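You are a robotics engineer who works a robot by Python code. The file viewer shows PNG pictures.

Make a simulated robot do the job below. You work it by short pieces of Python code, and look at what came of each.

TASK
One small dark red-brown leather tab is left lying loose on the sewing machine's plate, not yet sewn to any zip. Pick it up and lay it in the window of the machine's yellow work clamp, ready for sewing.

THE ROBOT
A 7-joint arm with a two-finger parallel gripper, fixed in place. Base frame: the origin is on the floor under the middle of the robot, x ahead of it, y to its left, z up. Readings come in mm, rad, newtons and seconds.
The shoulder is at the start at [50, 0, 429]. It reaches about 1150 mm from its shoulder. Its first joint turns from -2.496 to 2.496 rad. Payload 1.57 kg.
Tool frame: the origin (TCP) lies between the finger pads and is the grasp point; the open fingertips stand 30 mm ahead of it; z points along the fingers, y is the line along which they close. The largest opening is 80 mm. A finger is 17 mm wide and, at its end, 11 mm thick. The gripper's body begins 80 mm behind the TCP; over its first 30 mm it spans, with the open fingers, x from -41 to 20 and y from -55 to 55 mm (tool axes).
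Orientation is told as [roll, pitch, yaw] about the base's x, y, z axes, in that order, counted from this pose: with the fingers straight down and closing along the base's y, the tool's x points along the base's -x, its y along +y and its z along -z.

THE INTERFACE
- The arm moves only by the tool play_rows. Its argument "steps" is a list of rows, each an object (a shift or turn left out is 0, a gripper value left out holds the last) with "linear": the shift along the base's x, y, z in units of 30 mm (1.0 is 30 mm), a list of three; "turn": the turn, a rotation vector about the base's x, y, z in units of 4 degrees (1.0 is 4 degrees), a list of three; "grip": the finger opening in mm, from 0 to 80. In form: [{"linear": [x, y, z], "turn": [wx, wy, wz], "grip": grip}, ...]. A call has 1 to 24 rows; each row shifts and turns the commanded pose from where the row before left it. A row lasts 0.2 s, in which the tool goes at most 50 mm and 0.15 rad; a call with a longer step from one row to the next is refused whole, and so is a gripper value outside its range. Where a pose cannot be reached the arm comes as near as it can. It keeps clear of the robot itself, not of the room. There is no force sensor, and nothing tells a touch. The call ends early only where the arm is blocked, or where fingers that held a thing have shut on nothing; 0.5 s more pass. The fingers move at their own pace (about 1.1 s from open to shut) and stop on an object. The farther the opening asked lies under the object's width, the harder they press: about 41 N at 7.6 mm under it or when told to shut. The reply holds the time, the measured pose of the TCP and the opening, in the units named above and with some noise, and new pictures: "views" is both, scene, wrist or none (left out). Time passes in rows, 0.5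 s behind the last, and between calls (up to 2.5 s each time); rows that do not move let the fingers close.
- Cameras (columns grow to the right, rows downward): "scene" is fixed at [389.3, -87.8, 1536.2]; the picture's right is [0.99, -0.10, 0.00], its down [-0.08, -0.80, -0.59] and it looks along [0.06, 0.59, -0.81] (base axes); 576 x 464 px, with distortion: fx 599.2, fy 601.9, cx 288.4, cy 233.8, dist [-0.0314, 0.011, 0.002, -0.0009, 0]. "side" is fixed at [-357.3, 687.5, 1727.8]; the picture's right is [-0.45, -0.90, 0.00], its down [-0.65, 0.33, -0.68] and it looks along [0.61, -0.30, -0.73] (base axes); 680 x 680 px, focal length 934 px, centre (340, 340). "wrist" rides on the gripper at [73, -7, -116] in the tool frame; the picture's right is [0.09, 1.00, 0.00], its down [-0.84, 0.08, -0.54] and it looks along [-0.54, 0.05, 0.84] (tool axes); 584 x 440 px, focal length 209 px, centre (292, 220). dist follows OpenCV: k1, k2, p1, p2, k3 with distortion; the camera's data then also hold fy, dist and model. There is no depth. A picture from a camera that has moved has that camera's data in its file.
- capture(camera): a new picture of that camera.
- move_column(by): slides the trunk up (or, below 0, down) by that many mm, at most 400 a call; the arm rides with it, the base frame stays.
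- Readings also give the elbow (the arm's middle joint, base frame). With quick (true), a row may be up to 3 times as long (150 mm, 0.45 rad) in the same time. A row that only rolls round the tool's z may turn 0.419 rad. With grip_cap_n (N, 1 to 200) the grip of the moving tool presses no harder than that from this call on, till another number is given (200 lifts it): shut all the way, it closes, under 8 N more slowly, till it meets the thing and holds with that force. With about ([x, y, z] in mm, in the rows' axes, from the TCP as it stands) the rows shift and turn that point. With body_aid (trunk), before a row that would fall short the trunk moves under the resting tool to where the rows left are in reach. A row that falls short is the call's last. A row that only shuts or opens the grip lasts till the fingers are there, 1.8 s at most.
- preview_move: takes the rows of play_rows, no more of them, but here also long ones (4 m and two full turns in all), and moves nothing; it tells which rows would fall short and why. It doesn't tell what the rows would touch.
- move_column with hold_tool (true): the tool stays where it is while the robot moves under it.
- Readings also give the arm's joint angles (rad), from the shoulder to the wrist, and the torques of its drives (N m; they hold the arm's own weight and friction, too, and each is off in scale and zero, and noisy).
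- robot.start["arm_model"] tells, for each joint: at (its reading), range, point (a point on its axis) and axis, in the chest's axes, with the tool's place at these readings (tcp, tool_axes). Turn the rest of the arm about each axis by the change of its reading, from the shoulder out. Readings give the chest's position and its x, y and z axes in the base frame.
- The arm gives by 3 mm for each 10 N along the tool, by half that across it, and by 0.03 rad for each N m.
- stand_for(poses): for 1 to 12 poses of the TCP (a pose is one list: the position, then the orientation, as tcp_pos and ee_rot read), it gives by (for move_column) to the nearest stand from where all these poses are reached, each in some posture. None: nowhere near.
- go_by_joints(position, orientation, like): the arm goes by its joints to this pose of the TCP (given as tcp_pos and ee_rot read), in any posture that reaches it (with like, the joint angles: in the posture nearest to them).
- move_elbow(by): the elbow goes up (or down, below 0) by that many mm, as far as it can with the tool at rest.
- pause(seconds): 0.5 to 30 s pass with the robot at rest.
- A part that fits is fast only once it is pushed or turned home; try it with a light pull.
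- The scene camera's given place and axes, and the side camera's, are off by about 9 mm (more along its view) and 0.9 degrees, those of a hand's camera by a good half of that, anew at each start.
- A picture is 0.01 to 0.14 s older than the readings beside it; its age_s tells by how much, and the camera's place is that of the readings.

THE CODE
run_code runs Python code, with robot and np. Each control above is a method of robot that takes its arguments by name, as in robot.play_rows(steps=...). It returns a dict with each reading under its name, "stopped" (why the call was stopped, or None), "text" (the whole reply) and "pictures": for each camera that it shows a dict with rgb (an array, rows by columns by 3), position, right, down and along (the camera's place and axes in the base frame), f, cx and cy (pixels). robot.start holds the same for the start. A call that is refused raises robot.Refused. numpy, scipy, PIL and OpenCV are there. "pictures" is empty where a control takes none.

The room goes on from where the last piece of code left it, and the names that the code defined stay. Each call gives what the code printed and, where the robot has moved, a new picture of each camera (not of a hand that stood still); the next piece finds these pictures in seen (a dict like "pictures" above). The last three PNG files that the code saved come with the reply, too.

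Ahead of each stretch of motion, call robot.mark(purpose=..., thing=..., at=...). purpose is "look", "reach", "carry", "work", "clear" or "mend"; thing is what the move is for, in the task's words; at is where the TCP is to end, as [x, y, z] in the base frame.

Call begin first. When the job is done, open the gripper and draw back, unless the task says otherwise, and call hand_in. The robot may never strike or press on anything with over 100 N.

Request:
begin()

```text
The code runs in /workdir/runs/start0.
time: 0.0
tcp_pos: [98.7, 483.2, 736.8]
ee_rot: [-0.001, 0.001, 0.001]
gripper_width: 80.2
joint angles: [-1.531, 0.105, 0.035, 0.253, -0.07, 0.606, 1.491]
joint torques: [0.13, -12.72, -1.05, -5.21, 0.0, -0.06, 0.14]
elbow: [81.3, 243.2, 1004.2]
trunk travel left (down, up): [-149.0, 61.0]
chest position: [0.6, 1.3, 513.4]
chest axes: [[1.0, 0.0, 0.0004], [0.0, 1.0, -0.0031], [-0.0004, 0.0031, 1.0]]
at 0 s; pictures: scene, wrist, side
```

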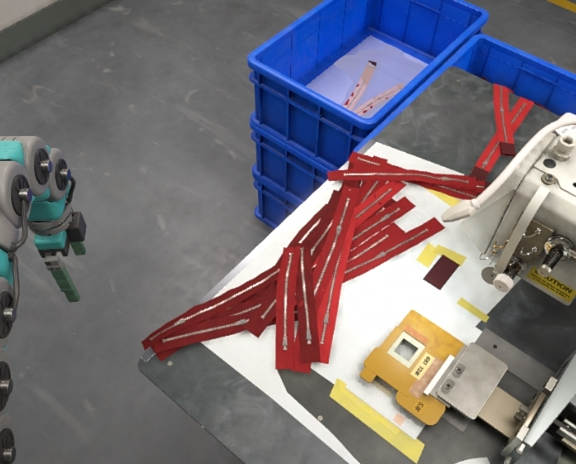

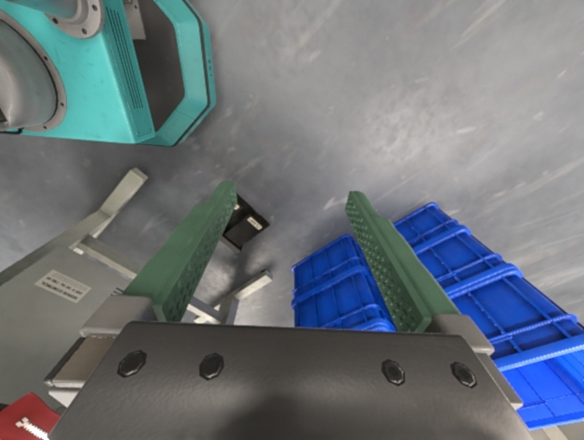

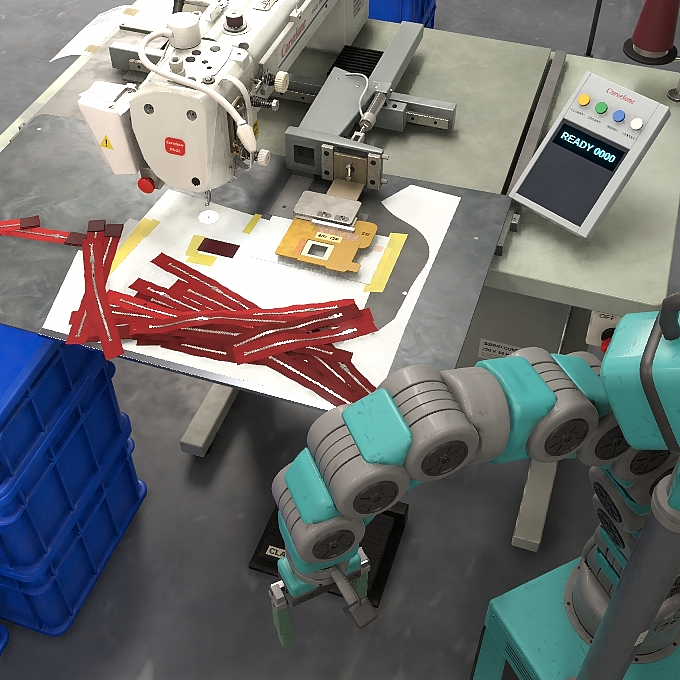

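```python
import cv2, json
from PIL import Image
S=robot.start
print(S.keys())
print(S['text'])
print(S['arm_model'])
for k,p in S['pictures'].items():
    print(k,{a:b for a,b in p.items() if a!='rgb'})
def crop(p,x0,y0,x1,y1,s,name):
    im=p['rgb'][y0:y1,x0:x1]
    im=cv2.resize(im,None,fx=s,fy=s,interpolation=cv2.INTER_CUBIC)
    Image.fromarray(im).save(name)
P=S['pictures']
crop(P['scene'],350,220,530,440,5,'a.png')
crop(P['side'],180,170,420,300,5,'b.png')
```

```text
dict_keys(['stopped', 'text', 'time', 'tcp_pos', 'ee_rot', 'gripper_width', 'joint angles', 'joint torques', 'elbow', 'trunk travel left (down, up)', 'chest position', 'chest axes', 'pictures', 'arm_model'])
time: 0.0
tcp_pos: [98.7, 483.2, 736.8]
ee_rot: [-0.001, 0.001, 0.001]
gripper_width: 80.2
joint angles: [-1.531, 0.105, 0.035, 0.253, -0.07, 0.606, 1.491]
joint torques: [0.13, -12.72, -1.05, -5.21, 0.0, -0.06, 0.14]
elbow: [81.3, 243.2, 1004.2]
trunk travel left (down, up): [-149.0, 61.0]
chest position: [0.6, 1.3, 513.4]
chest axes: [[1.0, 0.0, 0.0004], [0.0, 1.0, -0.0031], [-0.0004, 0.0031, 1.0]]
{'at': [-1.5303, 0.10437, 0.03543, 0.25237, -0.06946, 0.60528, 1.49121], 'range': [[-2.46091, 2.46091], [-0.41888, 0.64577], [-0.62832, 0.62832], [-0.29671, 0.64577], [-2.86234, 2.86234], [-0.68068, 0.68068], [-3.00197, 3.00197]], 'point': [[50.2, -1.3, -84.8], [51.2, 20.4, 142.3], [55.6, 64.1, 279.3], [81.0, 238.7, 492.3], [86.6, 308.2, 510.1], [100.0, 477.6, 441.7], [99.9, 478.0, 381.7]], 'axis': [[-0.0004, 0.0031, -1.0], [-2.9975, 0.1213, 0.0017], [0.0767, 1.9032, -0.6099], [-3.983, 0.2478, 0.2723], [0.077, 0.9658, 0.2474], [-2.9906, 0.2378, 0.0024], [-0.0004, 0.0051, -1.0]], 'slides': [False, False, False, False, False, False, False], 'tcp': [99.9, 478.7, 226.7], 'tool_axes': [[-1.0, -0.0003, 0.0004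], [-0.0003, 1.0, 0.0051], [-0.0004, 0.0051, -1.0]]}
scene {'position': array([ 389.3,  -87.8, 1536.2]), 'right': array([ 0.995 , -0.0994,  0.    ]), 'down': array([-0.0801, -0.8018, -0.5922]), 'along': array([ 0.0589,  0.5893, -0.8058]), 'f': 599.2, 'cx': 288.4, 'cy': 233.8, 'fy': 601.9, 'dist': array([-0.0314,  0.011 ,  0.002 , -0.0009,  0.    ]), 'model': 'radial', 'age_s': 0.04}
wrist {'position': array([ 26.5, 475.9, 853.8]), 'right': array([-9.340e-02,  9.956e-01, -4.000e-04]), 'down': array([0.8369, 0.0787, 0.5416]), 'along': array([ 0.5393,  0.0503, -0.8407]), 'f': 208.6, 'cx': 292.0, 'cy': 220.0, 'age_s': 0.04}
side {'position': array([-357.3,  687.5, 1727.8]), 'right': array([-0.4461, -0.895 ,  0.    ]), 'down': array([-0.6541,  0.326 , -0.6826]), 'along': array([ 0.6109, -0.3045, -0.7308]), 'f': 934.1, 'cx': 340.0, 'cy': 340.0, 'age_s': 0.052}
at 0 s; pictures: a.png, b.png
```

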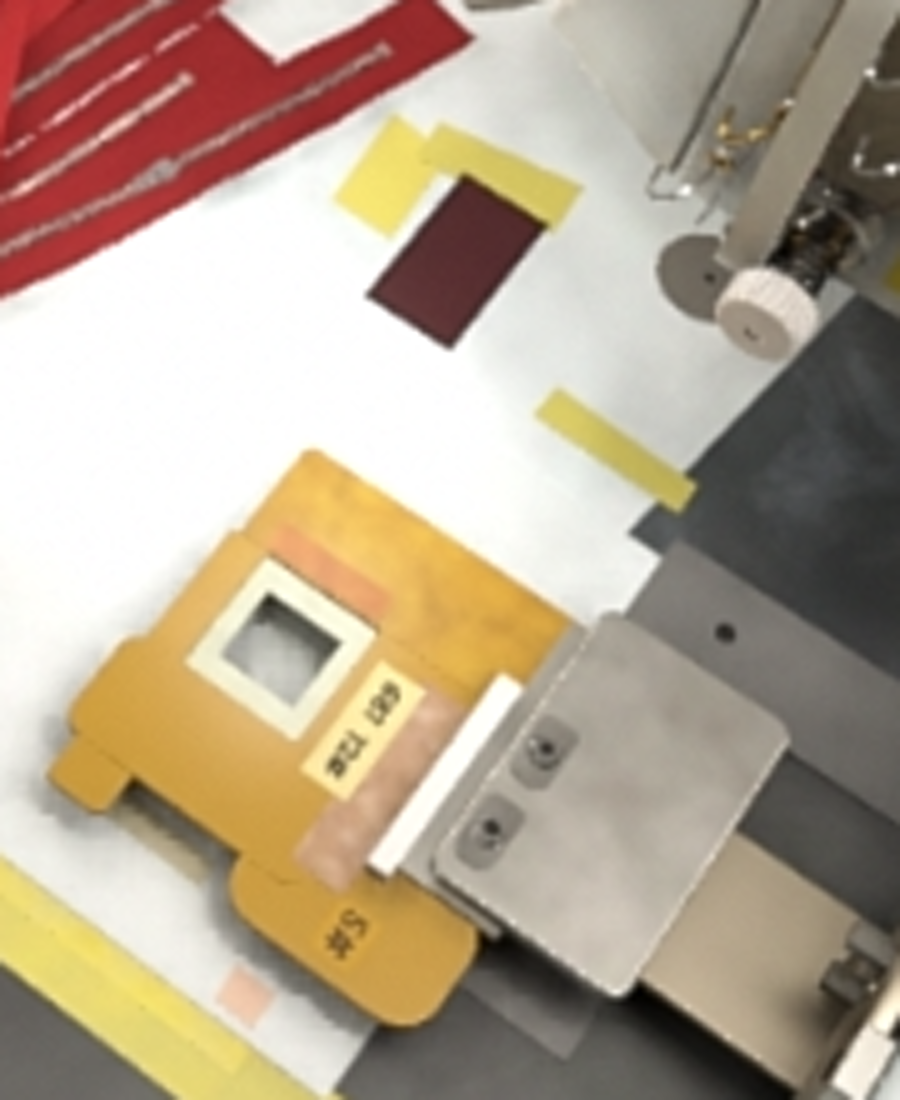

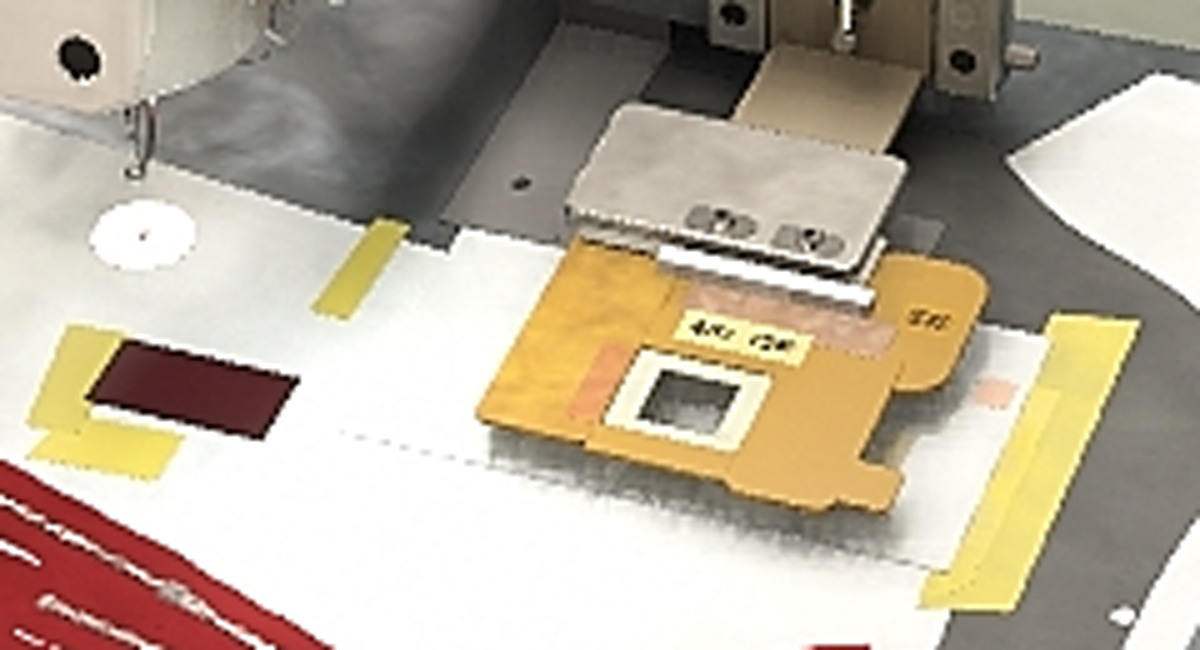

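```python
def ray(p,u,v):
    fy=p.get('fy',p['f'])
    if 'dist' in p:
        K=np.array([[p['f'],0,p['cx']],[0,fy,p['cy']],[0,0,1.]])
        x,y=cv2.undistortPoints(np.array([[[u,v]]],float),K,np.array(p['dist'],float))[0,0]
    else:
        x,y=(u-p['cx'])/p['f'],(v-p['cy'])/fy
    d=x*np.array(p['right'])+y*np.array(p['down'])+np.array(p['along'])
    return np.array(p['position'],float),d/np.linalg.norm(d)
def tri(rs):
    A=np.zeros((3,3));b=np.zeros(3)
    for o,d in rs:
        M=np.eye(3)-np.outer(d,d);A+=M;b+=M@o
    X=np.linalg.solve(A,b)
    return X,[np.linalg.norm(np.cross(X-o,d)) for o,d in rs]
def onz(p,u,v,z):
    o,d=ray(p,u,v);return o+d*(z-o[2])/d[2]
def sc(x,y): return (350+(x+.5)/5-.5,220+(y+.5)/5-.5)
def sd(x,y): return (180+(x+.5)/5-.5,170+(y+.5)/5-.5)
pairs={'tab1':((463,174),(85,400)),'tab2':((549,225),(124,338)),'tab3':((451,350),(301,377)),'tab4':((365,295),(265,440)),
'w1':((270,590),(636,419)),'w2':((341,640),(664,369)),'w3':((291,704),(741,385)),'w4':((220,654),(716,437)),
'f1':((268,558),(603,426)),'f2':((376,633),(642,348)),'f3':((295,738),(773,375)),'f4':((188,661),(737,452)),
'needlehole':((710,277),(143,236)),'hole':((725,632),(521,183)),'ycorner':((311,447),(475,415)),'tape':((535,412),(313,311)),'tape2':((558,388),(345,319)),'pink':((246,996),(995,394))}
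for k,(a,b) in pairs.items():
    X,e=tri([ray(P['scene'],*sc(*a)),ray(P['side'],*sd(*b))]);print(k,X.round(1),np.round(e,1))
crop(P['scene'],420,60,576,230,6,'a.png')
crop(P['side'],0,180,200,380,5,'b.png')
crop(P['side'],0,0,480,420,2.5,'c.png')
```

```text
tab1 [678.9 404.3 790.1] [8.8 8.8]
tab2 [700.2 383.7 790.2] [8.9 8.9]
tab3 [658.9 342.7 791.7] [8.3 8.3]
tab4 [637.9 363.2 791.7] [7.9 7.9]
w1 [585.8 265.8 804.1] [7. 7.]
w2 [601.5 249.1 804.8] [7.1 7.1]
w3 [584.  232.  805.8] [7.1 7.1]
w4 [568.2 248.3 804.5] [6.7 6.7]
f1 [587.6 275.6 803.7] [7.2 7.2]
f2 [612.  250.8 804.9] [7.9 7.9]
f3 [582.7 222.1 806.9] [7. 7.]
f4 [558.7 246.3 805.8] [6.3 6.3]
needlehole [743.4 361.1 789.9] [8.9 8.9]
hole [710.8 246.5 794.2] [8.4 8.4]
ycorner [606.9 307.9 804.8] [7.7 7.7]
tape [682.8 325.3 789.1] [12.9 12.9]
tape2 [682.1 322.6 793. ] [3.6 3.6]
pink [558.2 160.  795. ] [6.7 6.7]
at 0 s; pictures: a.png, b.png, c.png
```

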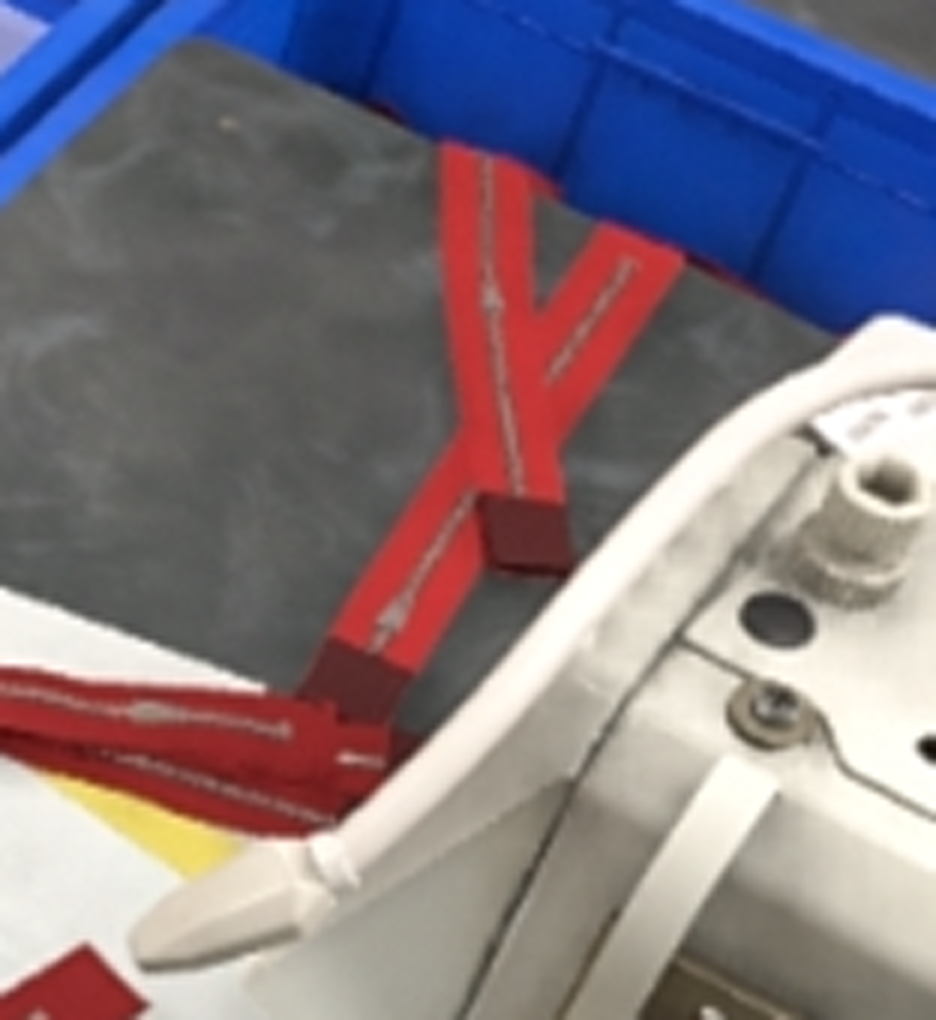

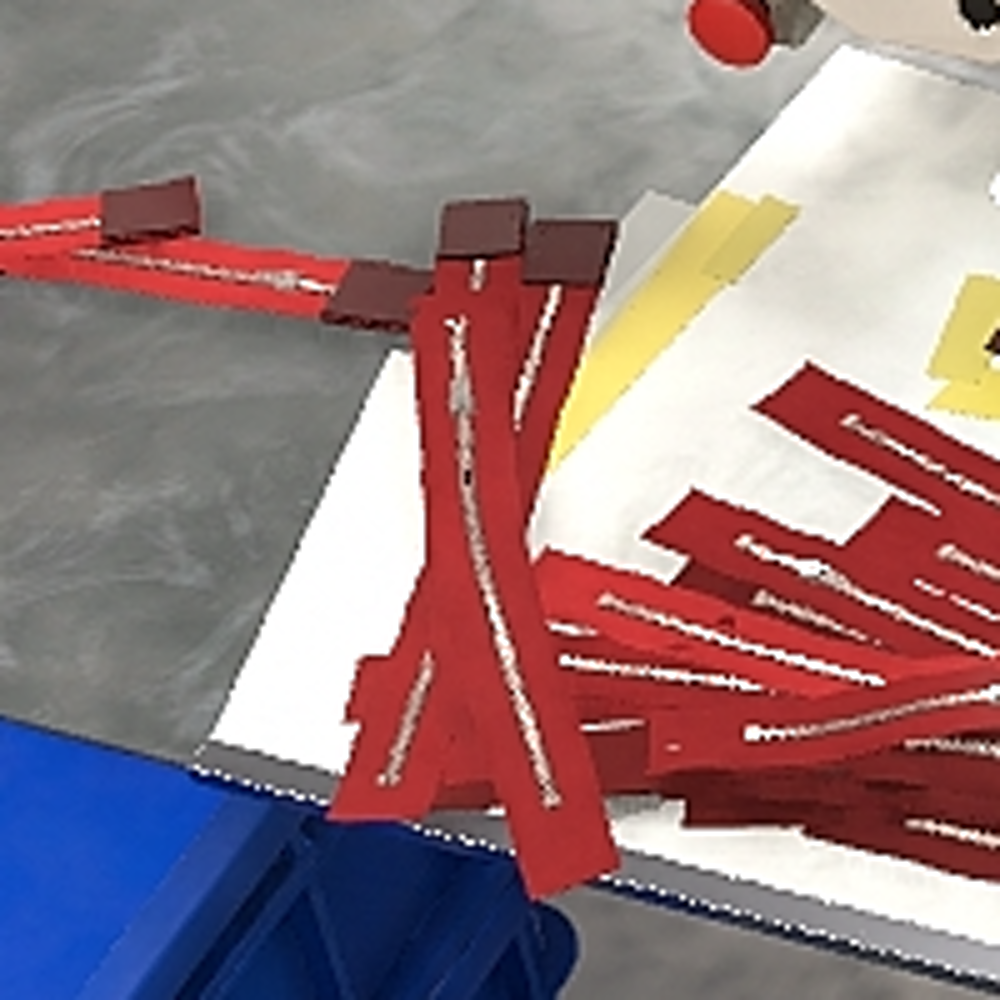

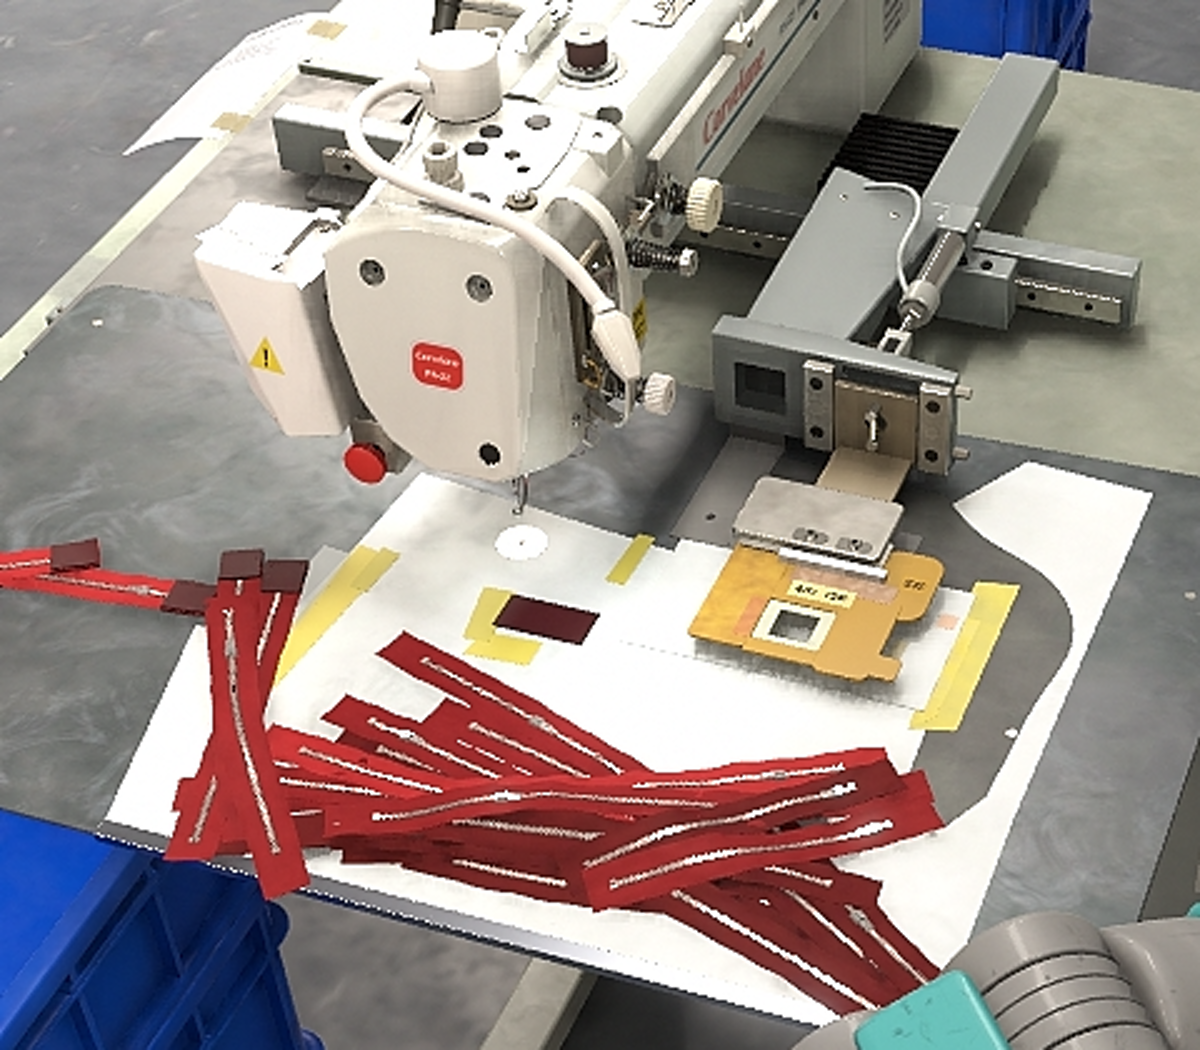

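```python
def avg(cam,n=6):
    ps=[robot.capture(camera=cam)['pictures'][cam] for i in range(n)]
    p=dict(ps[-1]);p['rgb']=np.clip(np.mean([q['rgb'].astype(float) for q in ps],0)+.5,0,255).astype(np.uint8)
    for k in ['position','right','down','along']: p[k]=np.mean([q[k] for q in ps],0)
    return p
A={c:avg(c) for c in ['scene','side','wrist']}
def cropg(p,x0,y0,x1,y1,s,name,step=10,gam=1.0):
    im=p['rgb'][y0:y1,x0:x1]
    im=(255*(im/255.)**gam).astype(np.uint8)
    im=cv2.resize(im,None,fx=s,fy=s,interpolation=cv2.INTER_CUBIC).copy()
    for x in range((x0//step+1)*step,x1,step):
        X=int((x-x0+.5)*s);cv2.line(im,(X,0),(X,8),(0,255,255),1);cv2.putText(im,str(x),(X-12,20),0,.35,(0,255,255),1)
    for y in range((y0//step+1)*step,y1,step):
        Y=int((y-y0+.5)*s);cv2.line(im,(0,Y),(8,Y),(0,255,255),1);cv2.putText(im,str(y),(10,Y+4),0,.35,(0,255,255),1)
    Image.fromarray(im).save(name)
cropg(A['scene'],416,100,576,320,5,'a.png')
cropg(A['side'],110,10,310,230,5,'b.png')
cropg(A['scene'],355,305,465,435,8,'c.png')
```

```text
at 0 s; pictures: a.png, b.png, c.png
```

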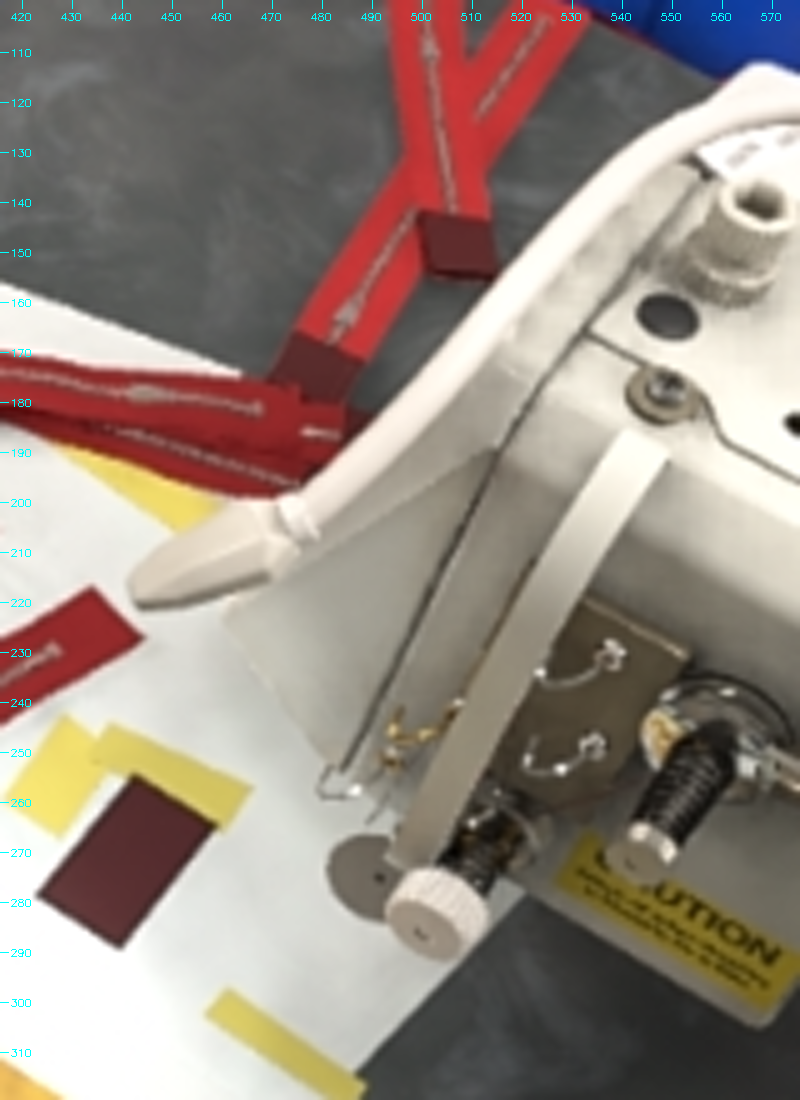

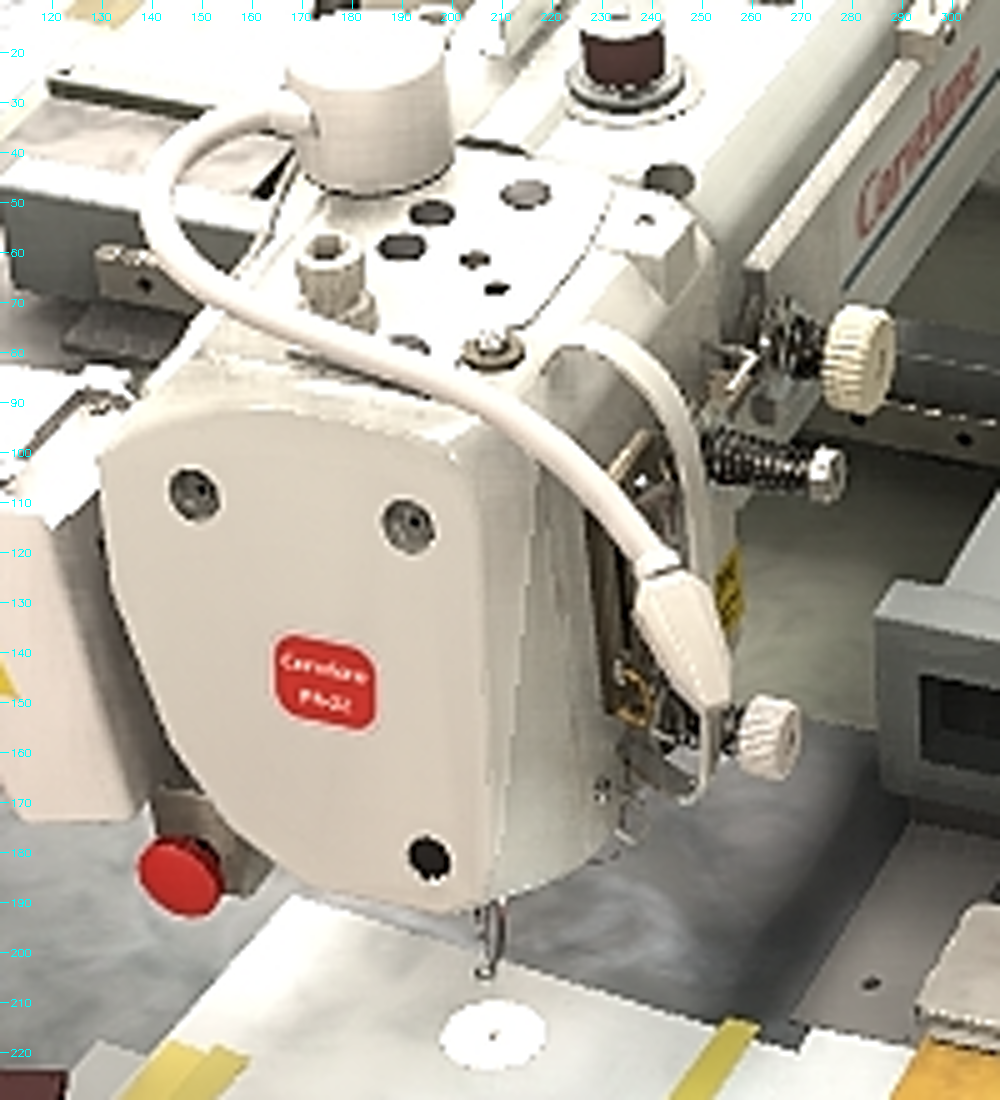

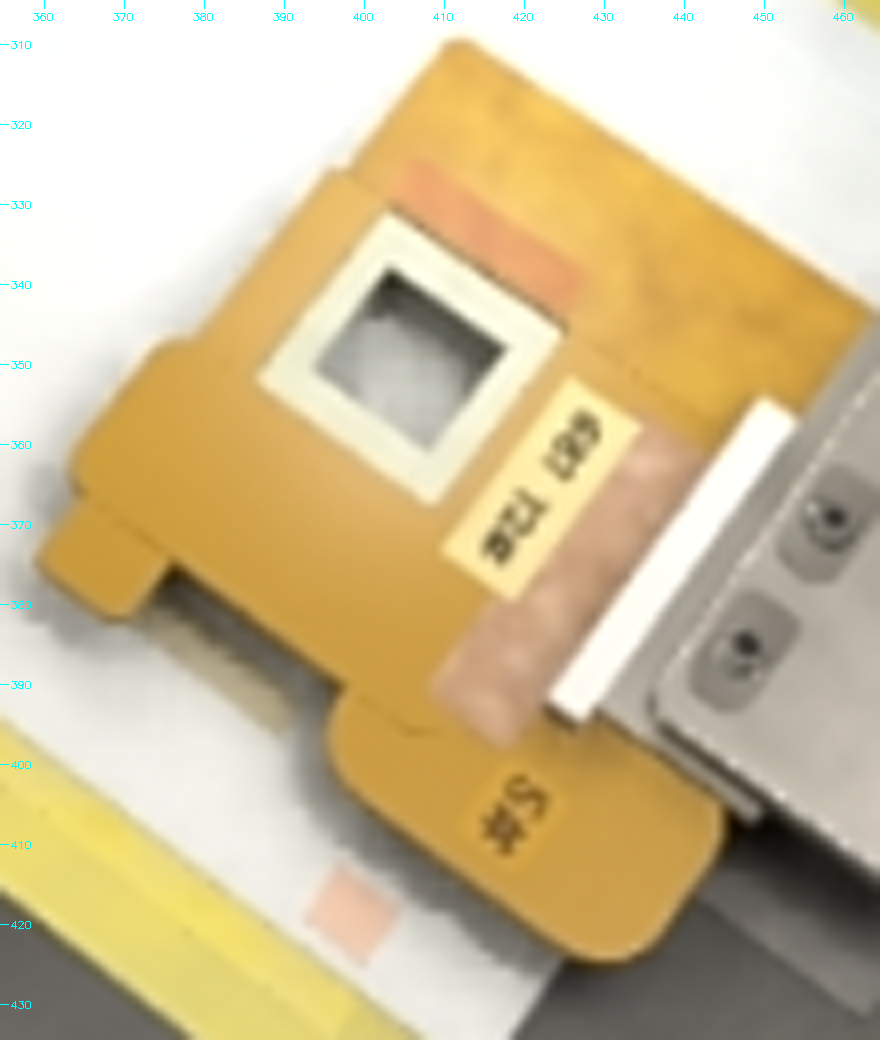

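```python
def proj(p,X):
    X=np.atleast_2d(X)-p['position']
    c=np.stack([X@p['right'],X@p['down'],X@p['along']],1)
    K=np.array([[p['f'],0,p['cx']],[0,p.get('fy',p['f']),p['cy']],[0,0,1.]])
    d=np.array(p.get('dist',np.zeros(5)),float)
    return cv2.projectPoints(c,np.zeros(3),np.zeros(3),K,d)[0][:,0]
U=np.array([1,1,0])/2**.5;V=np.array([1,-1,0])/2**.5
T0=np.array([669,373.5,791])
def a_(x,y): return (416+(x+.5)/5-.5,100+(y+.5)/5-.5)
def b_(x,y): return (110+(x+.5)/5-.5,10+(y+.5)/5-.5)
pp={'lamptip':((135,598),(716,708)),'lampcollar':((295,520),(657,565)),'screw':((663,385),(492,343)),'knob':((425,932),(790,740)),'spring':((640,862),(835,475)),'tube':((758,200),(328,246)),'hole':((667,316),(407,348)),'facebot':((222,622),(490,905)),'seambot':((340,770),(612,840))}
for k,(a,b) in pp.items():
    X,e=tri([ray(A['scene'],*a_(*a)),ray(A['side'],*b_(*b))]);print(k,X.round(1),np.round(e,1),'uvz',np.round([(X-T0)@U,(X-T0)@V,X[2]-T0[2]]))
tcp=np.array(S['tcp_pos'])
tips=np.array([tcp+[0,45.5,-30],tcp+[0,-45.5,-30]])
for c in A: print(c,proj(A[c],tips))
cropg(A['scene'],10,190,120,320,8,'a.png')
cropg(A['side'],250,520,400,670,7,'b.png')
cropg(A['wrist'],120,150,480,350,3,'c.png',20)
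```

```text
lamptip [617.4 326.1 983.7] [7.2 7.2] uvz [-70.  -3. 193.]
lampcollar [ 650.7  327.2 1008.1] [7.8 7.8] uvz [-46.  20. 217.]
screw [ 735.2  339.6 1031.8] [7.9 7.9] uvz [ 23.  71. 241.]
knob [695.1 274.9 905.9] [8. 8.] uvz [-51.  88. 115.]
spring [716.  248.1 975.7] [7.6 7.6] uvz [-55. 122. 185.]
tube [ 762.9  373.9 1054.9] [8.5 8.5] uvz [ 67.  66. 264.]
hole [ 744.5  361.1 1030.9] [7.9 7.9] uvz [ 45.  62. 240.]
facebot [673.1 378.9 897.6] [6.9 6.9] uvz [  7.  -1. 107.]
seambot [694.4 333.4 890.5] [7.1 7.1] uvz [-10.  46. 100.]
scene [[ 81.96446278 245.85708699]
 [ 76.09021425 292.1053787 ]]
side [[286.6426944  641.97023202]
 [357.09835963 609.19491621]]
wrist [[349.94535653 201.01155811]
 [233.91814041 191.16811326]]
at 0 s; pictures: a.png, b.png, c.png
```

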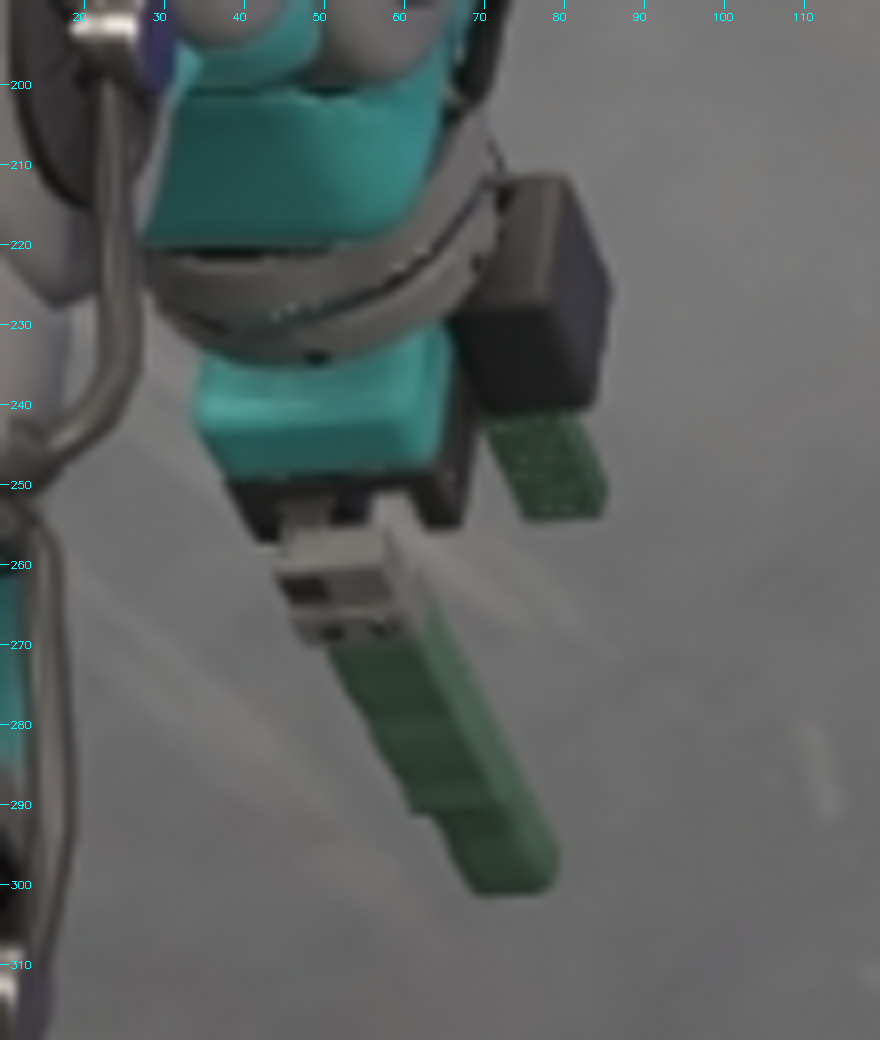

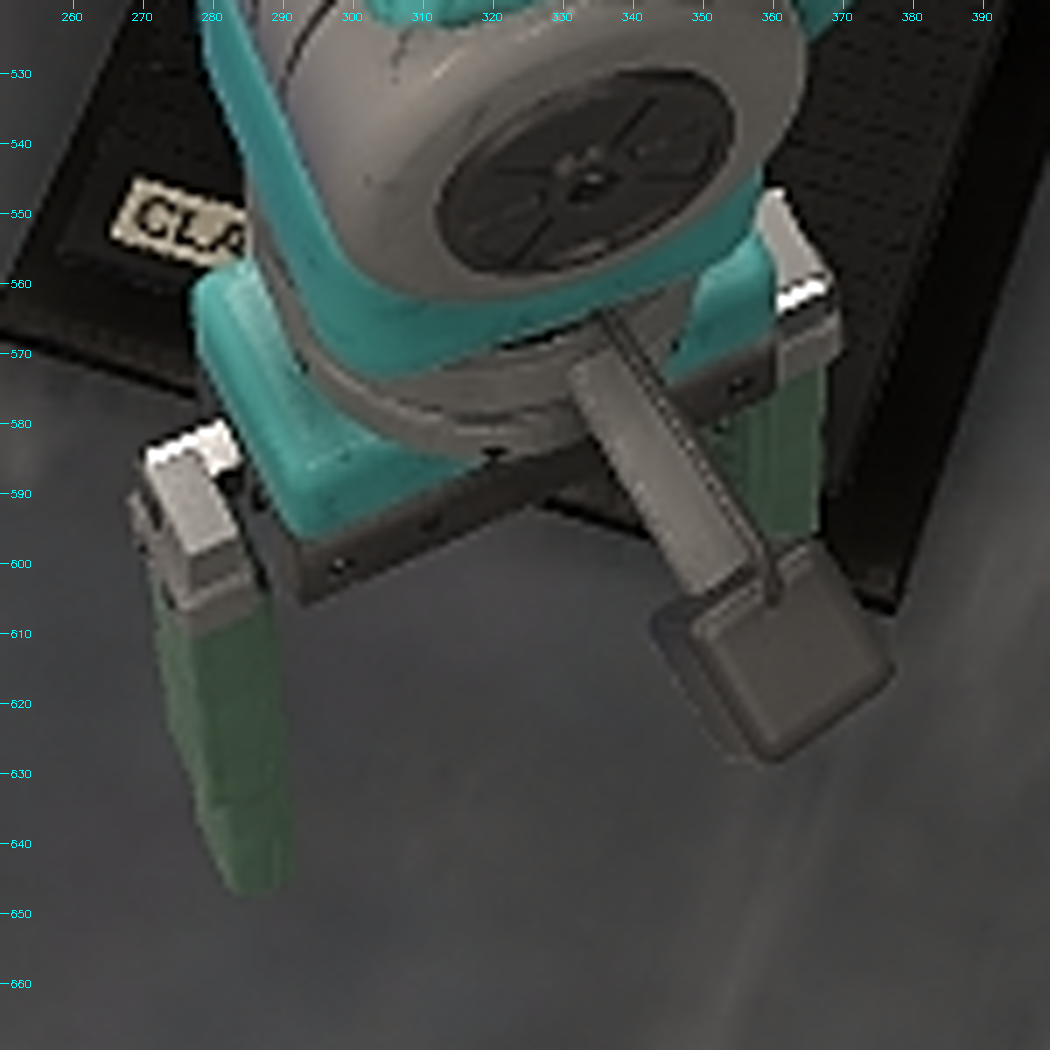

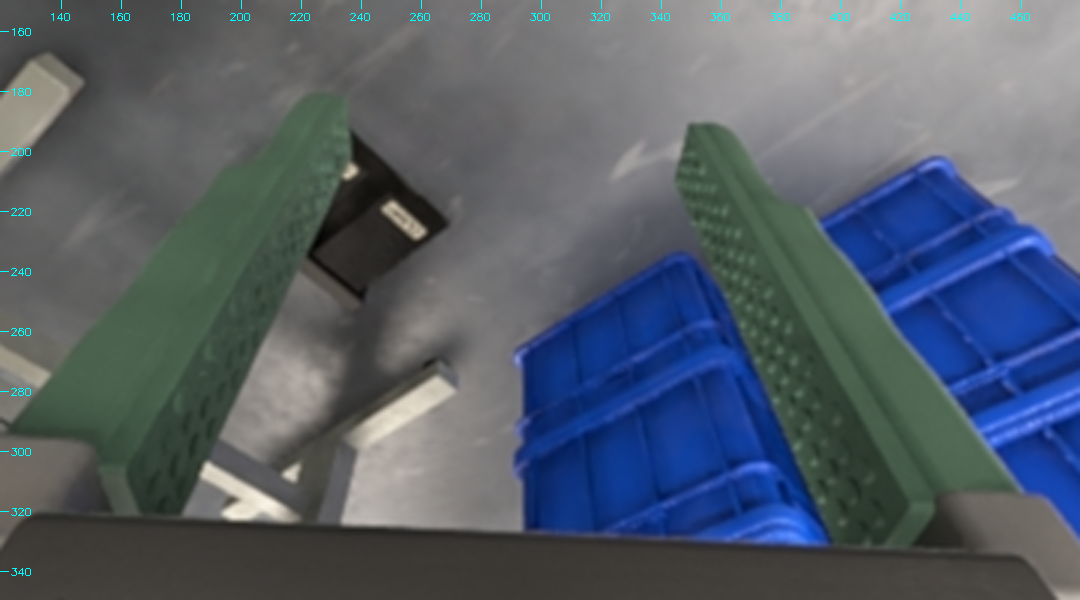

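```python
from scipy.spatial.transform import Rotation as Rot
R0=np.diag([-1.,1,-1])
def Rtool(rpy): return Rot.from_euler('xyz',rpy).as_matrix()@R0
print('table corner',onz(A['scene'],138,365,791),onz(A['scene'],452,67,791),onz(A['scene'],243,463,791))
print('side edge',onz(A['side'],40,333,791),onz(A['side'],330,408,791))
for z in (700,800,900): print('crate corner',z,onz(A['scene'],249,57,z),onz(A['scene'],365,126,z),onz(A['side'],60,345,z))
for tilt in (30,35):
    rp=[0,-np.radians(tilt),-np.pi/4];R=Rtool(rp)
    g=T0-30*R[:,2]; w=np.array([585,249,806])-30*R[:,2]
    poses=[list(g)+rp,list(g-80*R[:,2])+rp,list(w)+rp,list(w+[0,0,80])+rp]
    print(tilt,robot.stand_for(poses=poses))
    rv=Rot.from_matrix(R@Rtool(S['ee_rot']).T).as_rotvec()
    pre=g-100*R[:,2]
    mid=np.array([180,480,920.])
    print(robot.preview_move(steps=[{'linear':list((mid-tcp)/30),'turn':list(np.degrees(rv)/4*.3)},{'linear':list((pre-mid)/30),'turn':list(np.degrees(rv)/4*.7)},{'linear':list((g-pre)/30)},{'linear':list((w-g)/30)}]))
```

```text
table corner [222.94407129 262.35143118 791.        ] [802.04960419 826.47451569 791.        ] [355.25898448 122.29895241 791.        ]
side edge [622.60199622 662.32639306 791.        ] [324.52378827 362.00297093 791.        ]
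crate corner 700 [ 411.74384465 1015.20661369  700.        ] [629.42112003 773.71253451 700.        ] [679.82724977 639.25490465 700.        ]
crate corner 800 [409.05981635 883.29958024 800.        ] [600.70536781 670.68544356 800.        ] [578.9197532  643.94892054 800.        ]
crate corner 900 [406.37578805 751.3925468  900.        ] [571.98961559 567.65835262 900.        ] [478.01225663 648.64293643 900.        ]
30 {'stopped': None, 'text': 'by: None', 'by': None, 'pictures': {}}
{'stopped': None, 'text': 'would fall short: row 1, 2, 3, 4 (row 1: joint 6 at its end (1 is at the shoulder); short by 146.0 mm and 0.209 rad; the last pose is in reach with the trunk moved by 50.0 mm; with body_aid the robot looks for a place from which the rows are in reach)', 'would fall short': 'row 1, 2, 3, 4 (row 1: joint 6 at its end (1 is at the shoulder); short by 146.0 mm and 0.209 rad; the last pose is in reach with the trunk moved by 50.0 mm; with body_aid the robot looks for a place from which the rows are in reach)', 'pictures': {}}
35 {'stopped': None, 'text': 'by: None', 'by': None, 'pictures': {}}
{'stopped': None, 'text': 'would fall short: row 1, 2, 3, 4 (row 1: joint 6 at its end (1 is at the shoulder); short by 146.0 mm and 0.209 rad; another posture of the arm reaches the last pose; with body_aid the robot looks for a place from which the rows are in reach)', 'would fall short': 'row 1, 2, 3, 4 (row 1: joint 6 at its end (1 is at the shoulder); short by 146.0 mm and 0.209 rad; another posture of the arm reaches the last pose; with body_aid the robot looks for a place from which the rows are in reach)', 'pictures': {}}
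at 0 s; pictures: scene, wrist, side
```

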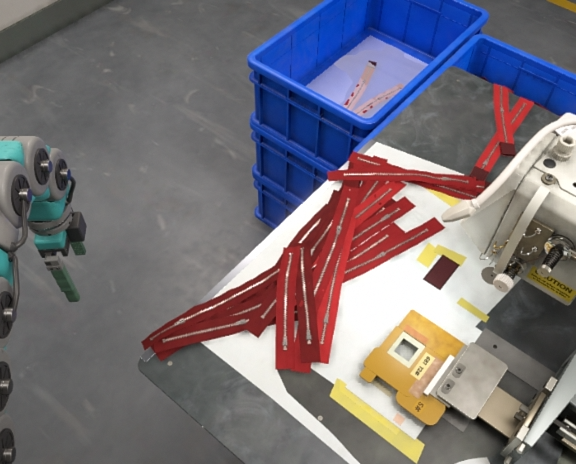

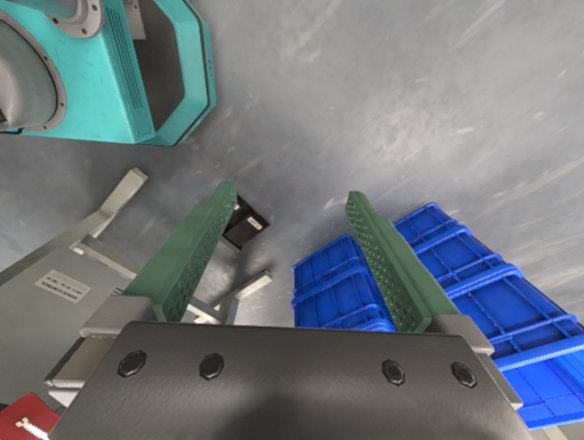

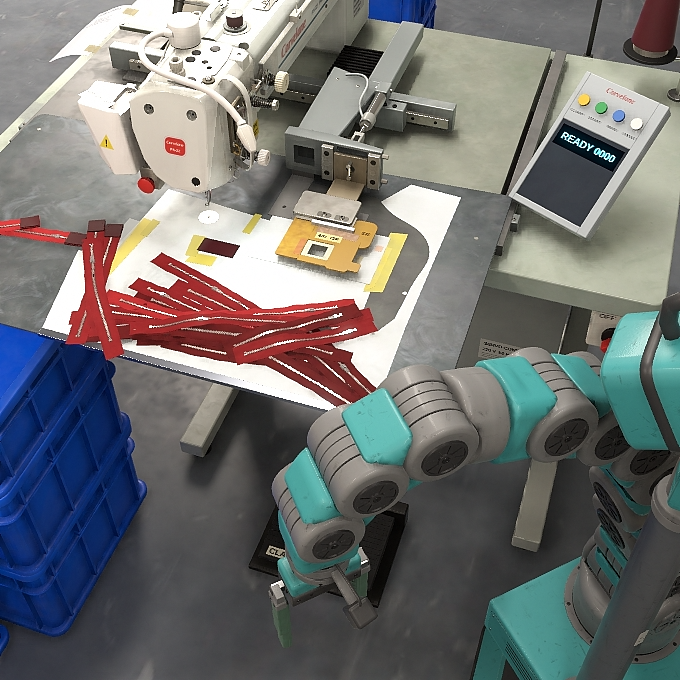

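```python
from scipy.optimize import least_squares
M=S['arm_model'];q0=np.array(M['at']);rng=np.array(M['range']);pts=np.array(M['point']);axs=np.array(M['axis'])
chest=np.array(S['chest position']);CA=np.array(S['chest axes']).T
def fk(q,dz=0,allp=False):
    R=np.eye(3);t=np.zeros(3);ps=[]
    for i in range(7):
        ps.append(R@pts[i]+t)
        Ri=Rot.from_rotvec(axs[i]*(q[i]-q0[i])).as_matrix()
        t=t+R@(pts[i]-Ri@pts[i]);R=R@Ri
    p=CA@(R@np.array(M['tcp'])+t)+chest+[0,0,dz];Rt=CA@R@np.array(M['tool_axes']).T
    if allp: return p,Rt,np.array(ps)@CA.T+chest+[0,0,dz]
    return p,Rt
def ik(p,R,dz,qs):
    def f(q):
        a,b=fk(q,dz);return np.r_[a-p,300*Rot.from_matrix(b@R.T).as_rotvec(),0.5*(q-qs)*np.linalg.norm(axs,axis=1)]
    r=least_squares(f,np.clip(qs,rng[:,0]+1e-3,rng[:,1]-1e-3),bounds=(rng[:,0],rng[:,1]))
    return r.x,np.linalg.norm(r.fun[:6])
print(fk(q0))
for tilt in (25,30,35,40):
    rp=[0,-np.radians(tilt),-np.pi/4];R=Rtool(rp)
    g=T0-30*R[:,2]; w=np.array([585,249,806])-30*R[:,2]
    for nm,p in (('g',g),('g+30',g+[0,0,30]),('pre',g-60*R[:,2]),('w',w),('w+30',w+[0,0,30]),('w+60',w+[0,0,60])):
        out=[]
        for dz in (0,60):
            q,e=ik(p,R,dz,q0);out.append((q.round(2).tolist(),round(e,1)))
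        print(tilt,nm,robot.stand_for(poses=[list(p)+rp])['by'],out)
```

```text
(array([100.40932, 480.70277, 738.65599]), array([[-1.00000016e+00, -3.02040000e-04,  0.00000000e+00],
       [-2.98760000e-04,  1.00001581e+00,  2.00000000e-03],
       [ 9.30000000e-07,  1.99988000e-03, -1.00001597e+00]]))
25 g None [([-0.74, 0.25, -0.03, 0.01, -0.51, 0.68, 1.22], np.float64(98.4)), ([-0.73, 0.28, -0.03, 0.01, -0.49, 0.68, 1.25], np.float64(75.6))]
25 g+30 None [([-0.74, 0.24, -0.03, 0.02, -0.52, 0.68, 1.2], np.float64(110.9)), ([-0.73, 0.26, -0.03, 0.01, -0.5, 0.68, 1.24], np.float64(86.6))]
25 pre None [([-0.79, 0.23, -0.02, 0.02, -0.54, 0.68, 1.22], np.float64(121.2)), ([-0.78, 0.25, -0.02, 0.02, -0.51, 0.68, 1.26], np.float64(95.7))]
25 w None [([-0.77, 0.17, 0.03, 0.11, -0.57, 0.68, 1.21], np.float64(25.1)), ([-0.79, 0.19, 0.05, 0.12, -0.58, 0.67, 1.25], np.float64(0.0))]
25 w+30 None [([-0.77, 0.15, 0.03, 0.11, -0.59, 0.68, 1.19], np.float64(40.2)), ([-0.76, 0.18, 0.03, 0.11, -0.56, 0.68, 1.22], np.float64(10.4))]
25 w+60 None [([-0.78, 0.14, 0.03, 0.11, -0.61, 0.68, 1.17], np.float64(55.8)), ([-0.77, 0.17, 0.03, 0.11, -0.57, 0.68, 1.21], np.float64(25.1))]
30 g None [([-0.76, 0.26, -0.04, 0.01, -0.59, 0.68, 1.2], np.float64(92.9)), ([-0.75, 0.29, -0.04, 0.0, -0.57, 0.68, 1.24], np.float64(70.9))]
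30 g+30 None [([-0.76, 0.25, -0.04, 0.01, -0.6, 0.68, 1.18], np.float64(105.0)), ([-0.75, 0.27, -0.04, 0.01, -0.58, 0.68, 1.22], np.float64(81.5))]
30 pre None [([-0.82, 0.24, -0.03, 0.02, -0.63, 0.68, 1.21], np.float64(114.6)), ([-0.81, 0.26, -0.03, 0.02, -0.6, 0.68, 1.25], np.float64(89.9))]
30 w None [([-0.82, 0.17, 0.03, 0.11, -0.68, 0.68, 1.2], np.float64(16.6)), ([-0.82, 0.18, 0.04, 0.14, -0.64, 0.65, 1.3], np.float64(0.0))]
30 w+30 None [([-0.83, 0.16, 0.03, 0.11, -0.7, 0.68, 1.18], np.float64(31.3)), ([-0.81, 0.19, 0.03, 0.11, -0.66, 0.68, 1.22], np.float64(2.3))]
30 w+60 None [([-0.84, 0.15, 0.03, 0.1, -0.72, 0.68, 1.15], np.float64(46.5)), ([-0.82, 0.17, 0.03, 0.11, -0.68, 0.68, 1.2], np.float64(16.6))]
35 g None [([-0.77, 0.27, -0.06, 0.0, -0.67, 0.68, 1.19], np.float64(87.5)), ([-0.76, 0.3, -0.06, -0.0, -0.65, 0.68, 1.23], np.float64(66.4))]
35 g+30 None [([-0.78, 0.26, -0.06, 0.01, -0.68, 0.68, 1.17], np.float64(99.3)), ([-0.77, 0.28, -0.06, 0.0, -0.66, 0.68, 1.21], np.float64(76.6))]
35 pre None [([-0.85, 0.25, -0.05, 0.02, -0.71, 0.68, 1.2], np.float64(108.0)), ([-0.84, 0.27, -0.05, 0.01, -0.69, 0.68, 1.24], np.float64(84.2))]
35 w 0.0 [([-0.88, 0.18, 0.04, 0.1, -0.78, 0.68, 1.2], np.float64(7.9)), ([-0.84, 0.18, 0.02, 0.16, -0.69, 0.63, 1.36], np.float64(0.0))]
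35 w+30 None [([-0.89, 0.17, 0.04, 0.1, -0.81, 0.68, 1.17], np.float64(22.2)), ([-0.82, 0.18, 0.01, 0.13, -0.7, 0.66, 1.27], np.float64(0.0))]
35 w+60 None [([-0.9, 0.16, 0.04, 0.1, -0.83, 0.68, 1.14], np.float64(37.0)), ([-0.88, 0.18, 0.04, 0.1, -0.78, 0.68, 1.2], np.float64(7.9))]
40 g None [([-0.78, 0.28, -0.07, -0.0, -0.75, 0.68, 1.18], np.float64(82.4)), ([-0.77, 0.31, -0.08, -0.01, -0.73, 0.68, 1.22], np.float64(62.2))]
40 g+30 None [([-0.78, 0.27, -0.07, 0.0, -0.76, 0.68, 1.15], np.float64(93.7)), ([-0.78, 0.29, -0.07, -0.0, -0.74, 0.68, 1.2], np.float64(71.9))]
40 pre None [([-0.86, 0.26, -0.06, 0.01, -0.79, 0.68, 1.19], np.float64(101.4)), ([-0.86, 0.28, -0.06, 0.01, -0.77, 0.68, 1.24], np.float64(78.7))]
40 w 0.0 [([-0.82, 0.19, -0.02, 0.11, -0.77, 0.68, 1.23], np.float64(0.0)), ([-0.85, 0.18, 0.01, 0.18, -0.74, 0.61, 1.42], np.float64(0.0))]
40 w+30 None [([-0.94, 0.18, 0.04, 0.1, -0.91, 0.68, 1.16], np.float64(12.9)), ([-0.85, 0.18, 0.0, 0.15, -0.75, 0.64, 1.33], np.float64(0.0))]
40 w+60 None [([-0.95, 0.17, 0.04, 0.09, -0.94, 0.68, 1.13], np.float64(27.2)), ([-0.82, 0.19, -0.02, 0.11, -0.77, 0.68, 1.23], np.float64(0.0))]
at 0 s; pictures: scene, wrist, side
```

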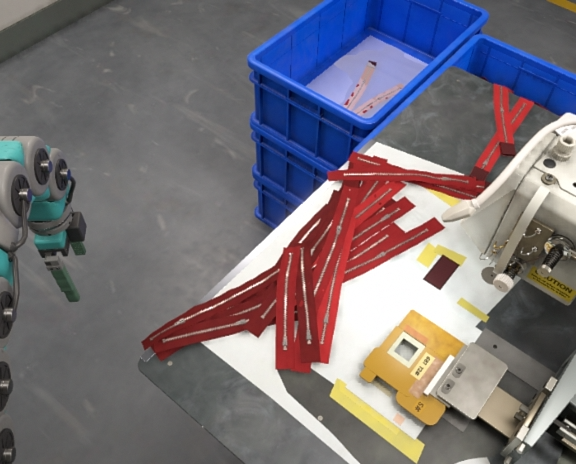

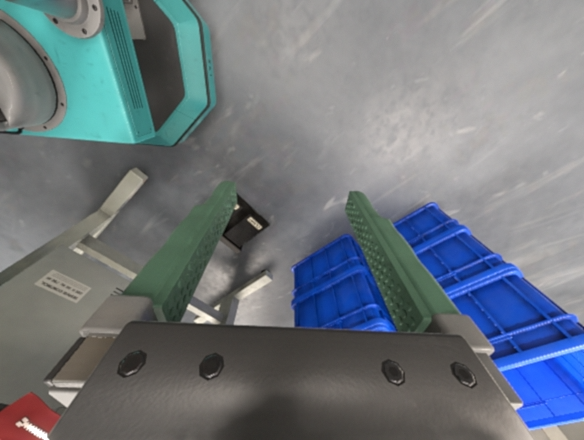

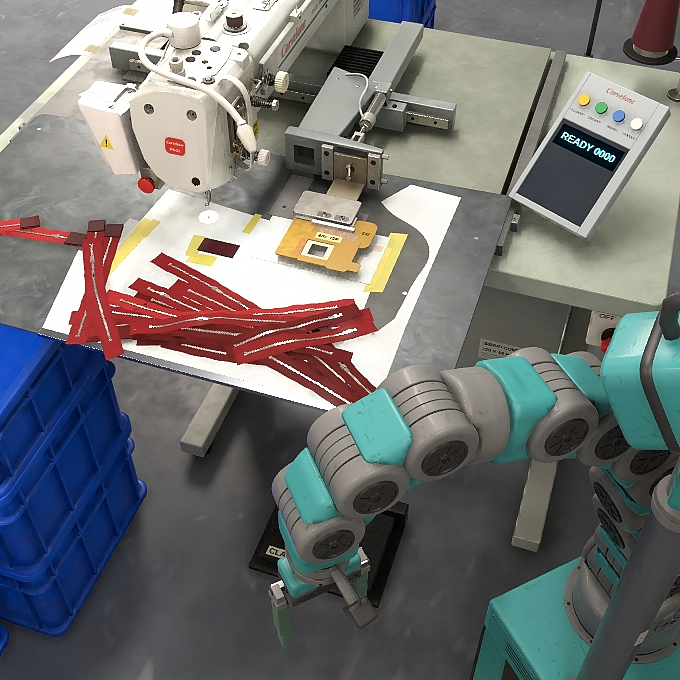

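```python
for yaw in (-45,-30,-15,0,15,30,45,60):
    row=[]
    for tilt in (20,25,30,35,40,45,50,55,60,70):
        rp=[0,-np.radians(tilt),np.radians(yaw)];R=Rtool(rp)
        g=T0-30*R[:,2]+[0,0,5]
        a=robot.stand_for(poses=[list(g)+rp])['by'];b=robot.stand_for(poses=[list(g+[0,0,30])+rp])['by']
        row.append(f'{tilt}:{a}/{b}')
    print(yaw,' '.join(row))
cropg(A['side'],240,360,540,670,3,'a.png',20)
cropg(A['scene'],0,120,130,320,5,'b.png',20,0.7)
```

```text
-45 20:None/None 25:None/None 30:None/None 35:None/None 40:None/None 45:None/None 50:None/None 55:None/None 60:None/None 70:None/None
-30 20:None/None 25:None/None 30:None/None 35:None/None 40:None/None 45:None/None 50:None/None 55:0.0/None 60:0.0/0.0 70:0.0/0.0
-15 20:None/None 25:None/None 30:None/None 35:None/None 40:0.0/None 45:0.0/0.0 50:0.0/0.0 55:0.0/0.0 60:0.0/0.0 70:0.0/0.0
0 20:None/None 25:None/None 30:None/None 35:0.0/None 40:0.0/0.0 45:0.0/0.0 50:0.0/0.0 55:0.0/0.0 60:0.0/0.0 70:0.0/0.0
15 20:None/None 25:None/None 30:0.0/None 35:0.0/0.0 40:0.0/0.0 45:0.0/0.0 50:0.0/0.0 55:0.0/0.0 60:0.0/0.0 70:0.0/0.0
30 20:None/None 25:None/None 30:0.0/None 35:0.0/0.0 40:0.0/0.0 45:0.0/0.0 50:0.0/0.0 55:0.0/0.0 60:0.0/0.0 70:0.0/0.0
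45 20:None/None 25:None/None 30:0.0/None 35:0.0/0.0 40:0.0/0.0 45:0.0/0.0 50:0.0/0.0 55:0.0/0.0 60:0.0/0.0 70:0.0/0.0
60 20:None/None 25:None/None 30:None/None 35:0.0/0.0 40:0.0/0.0 45:0.0/0.0 50:0.0/0.0 55:0.0/0.0 60:0.0/0.0 70:0.0/0.0
at 0 s; pictures: scene, wrist, side, a.png, b.png
```

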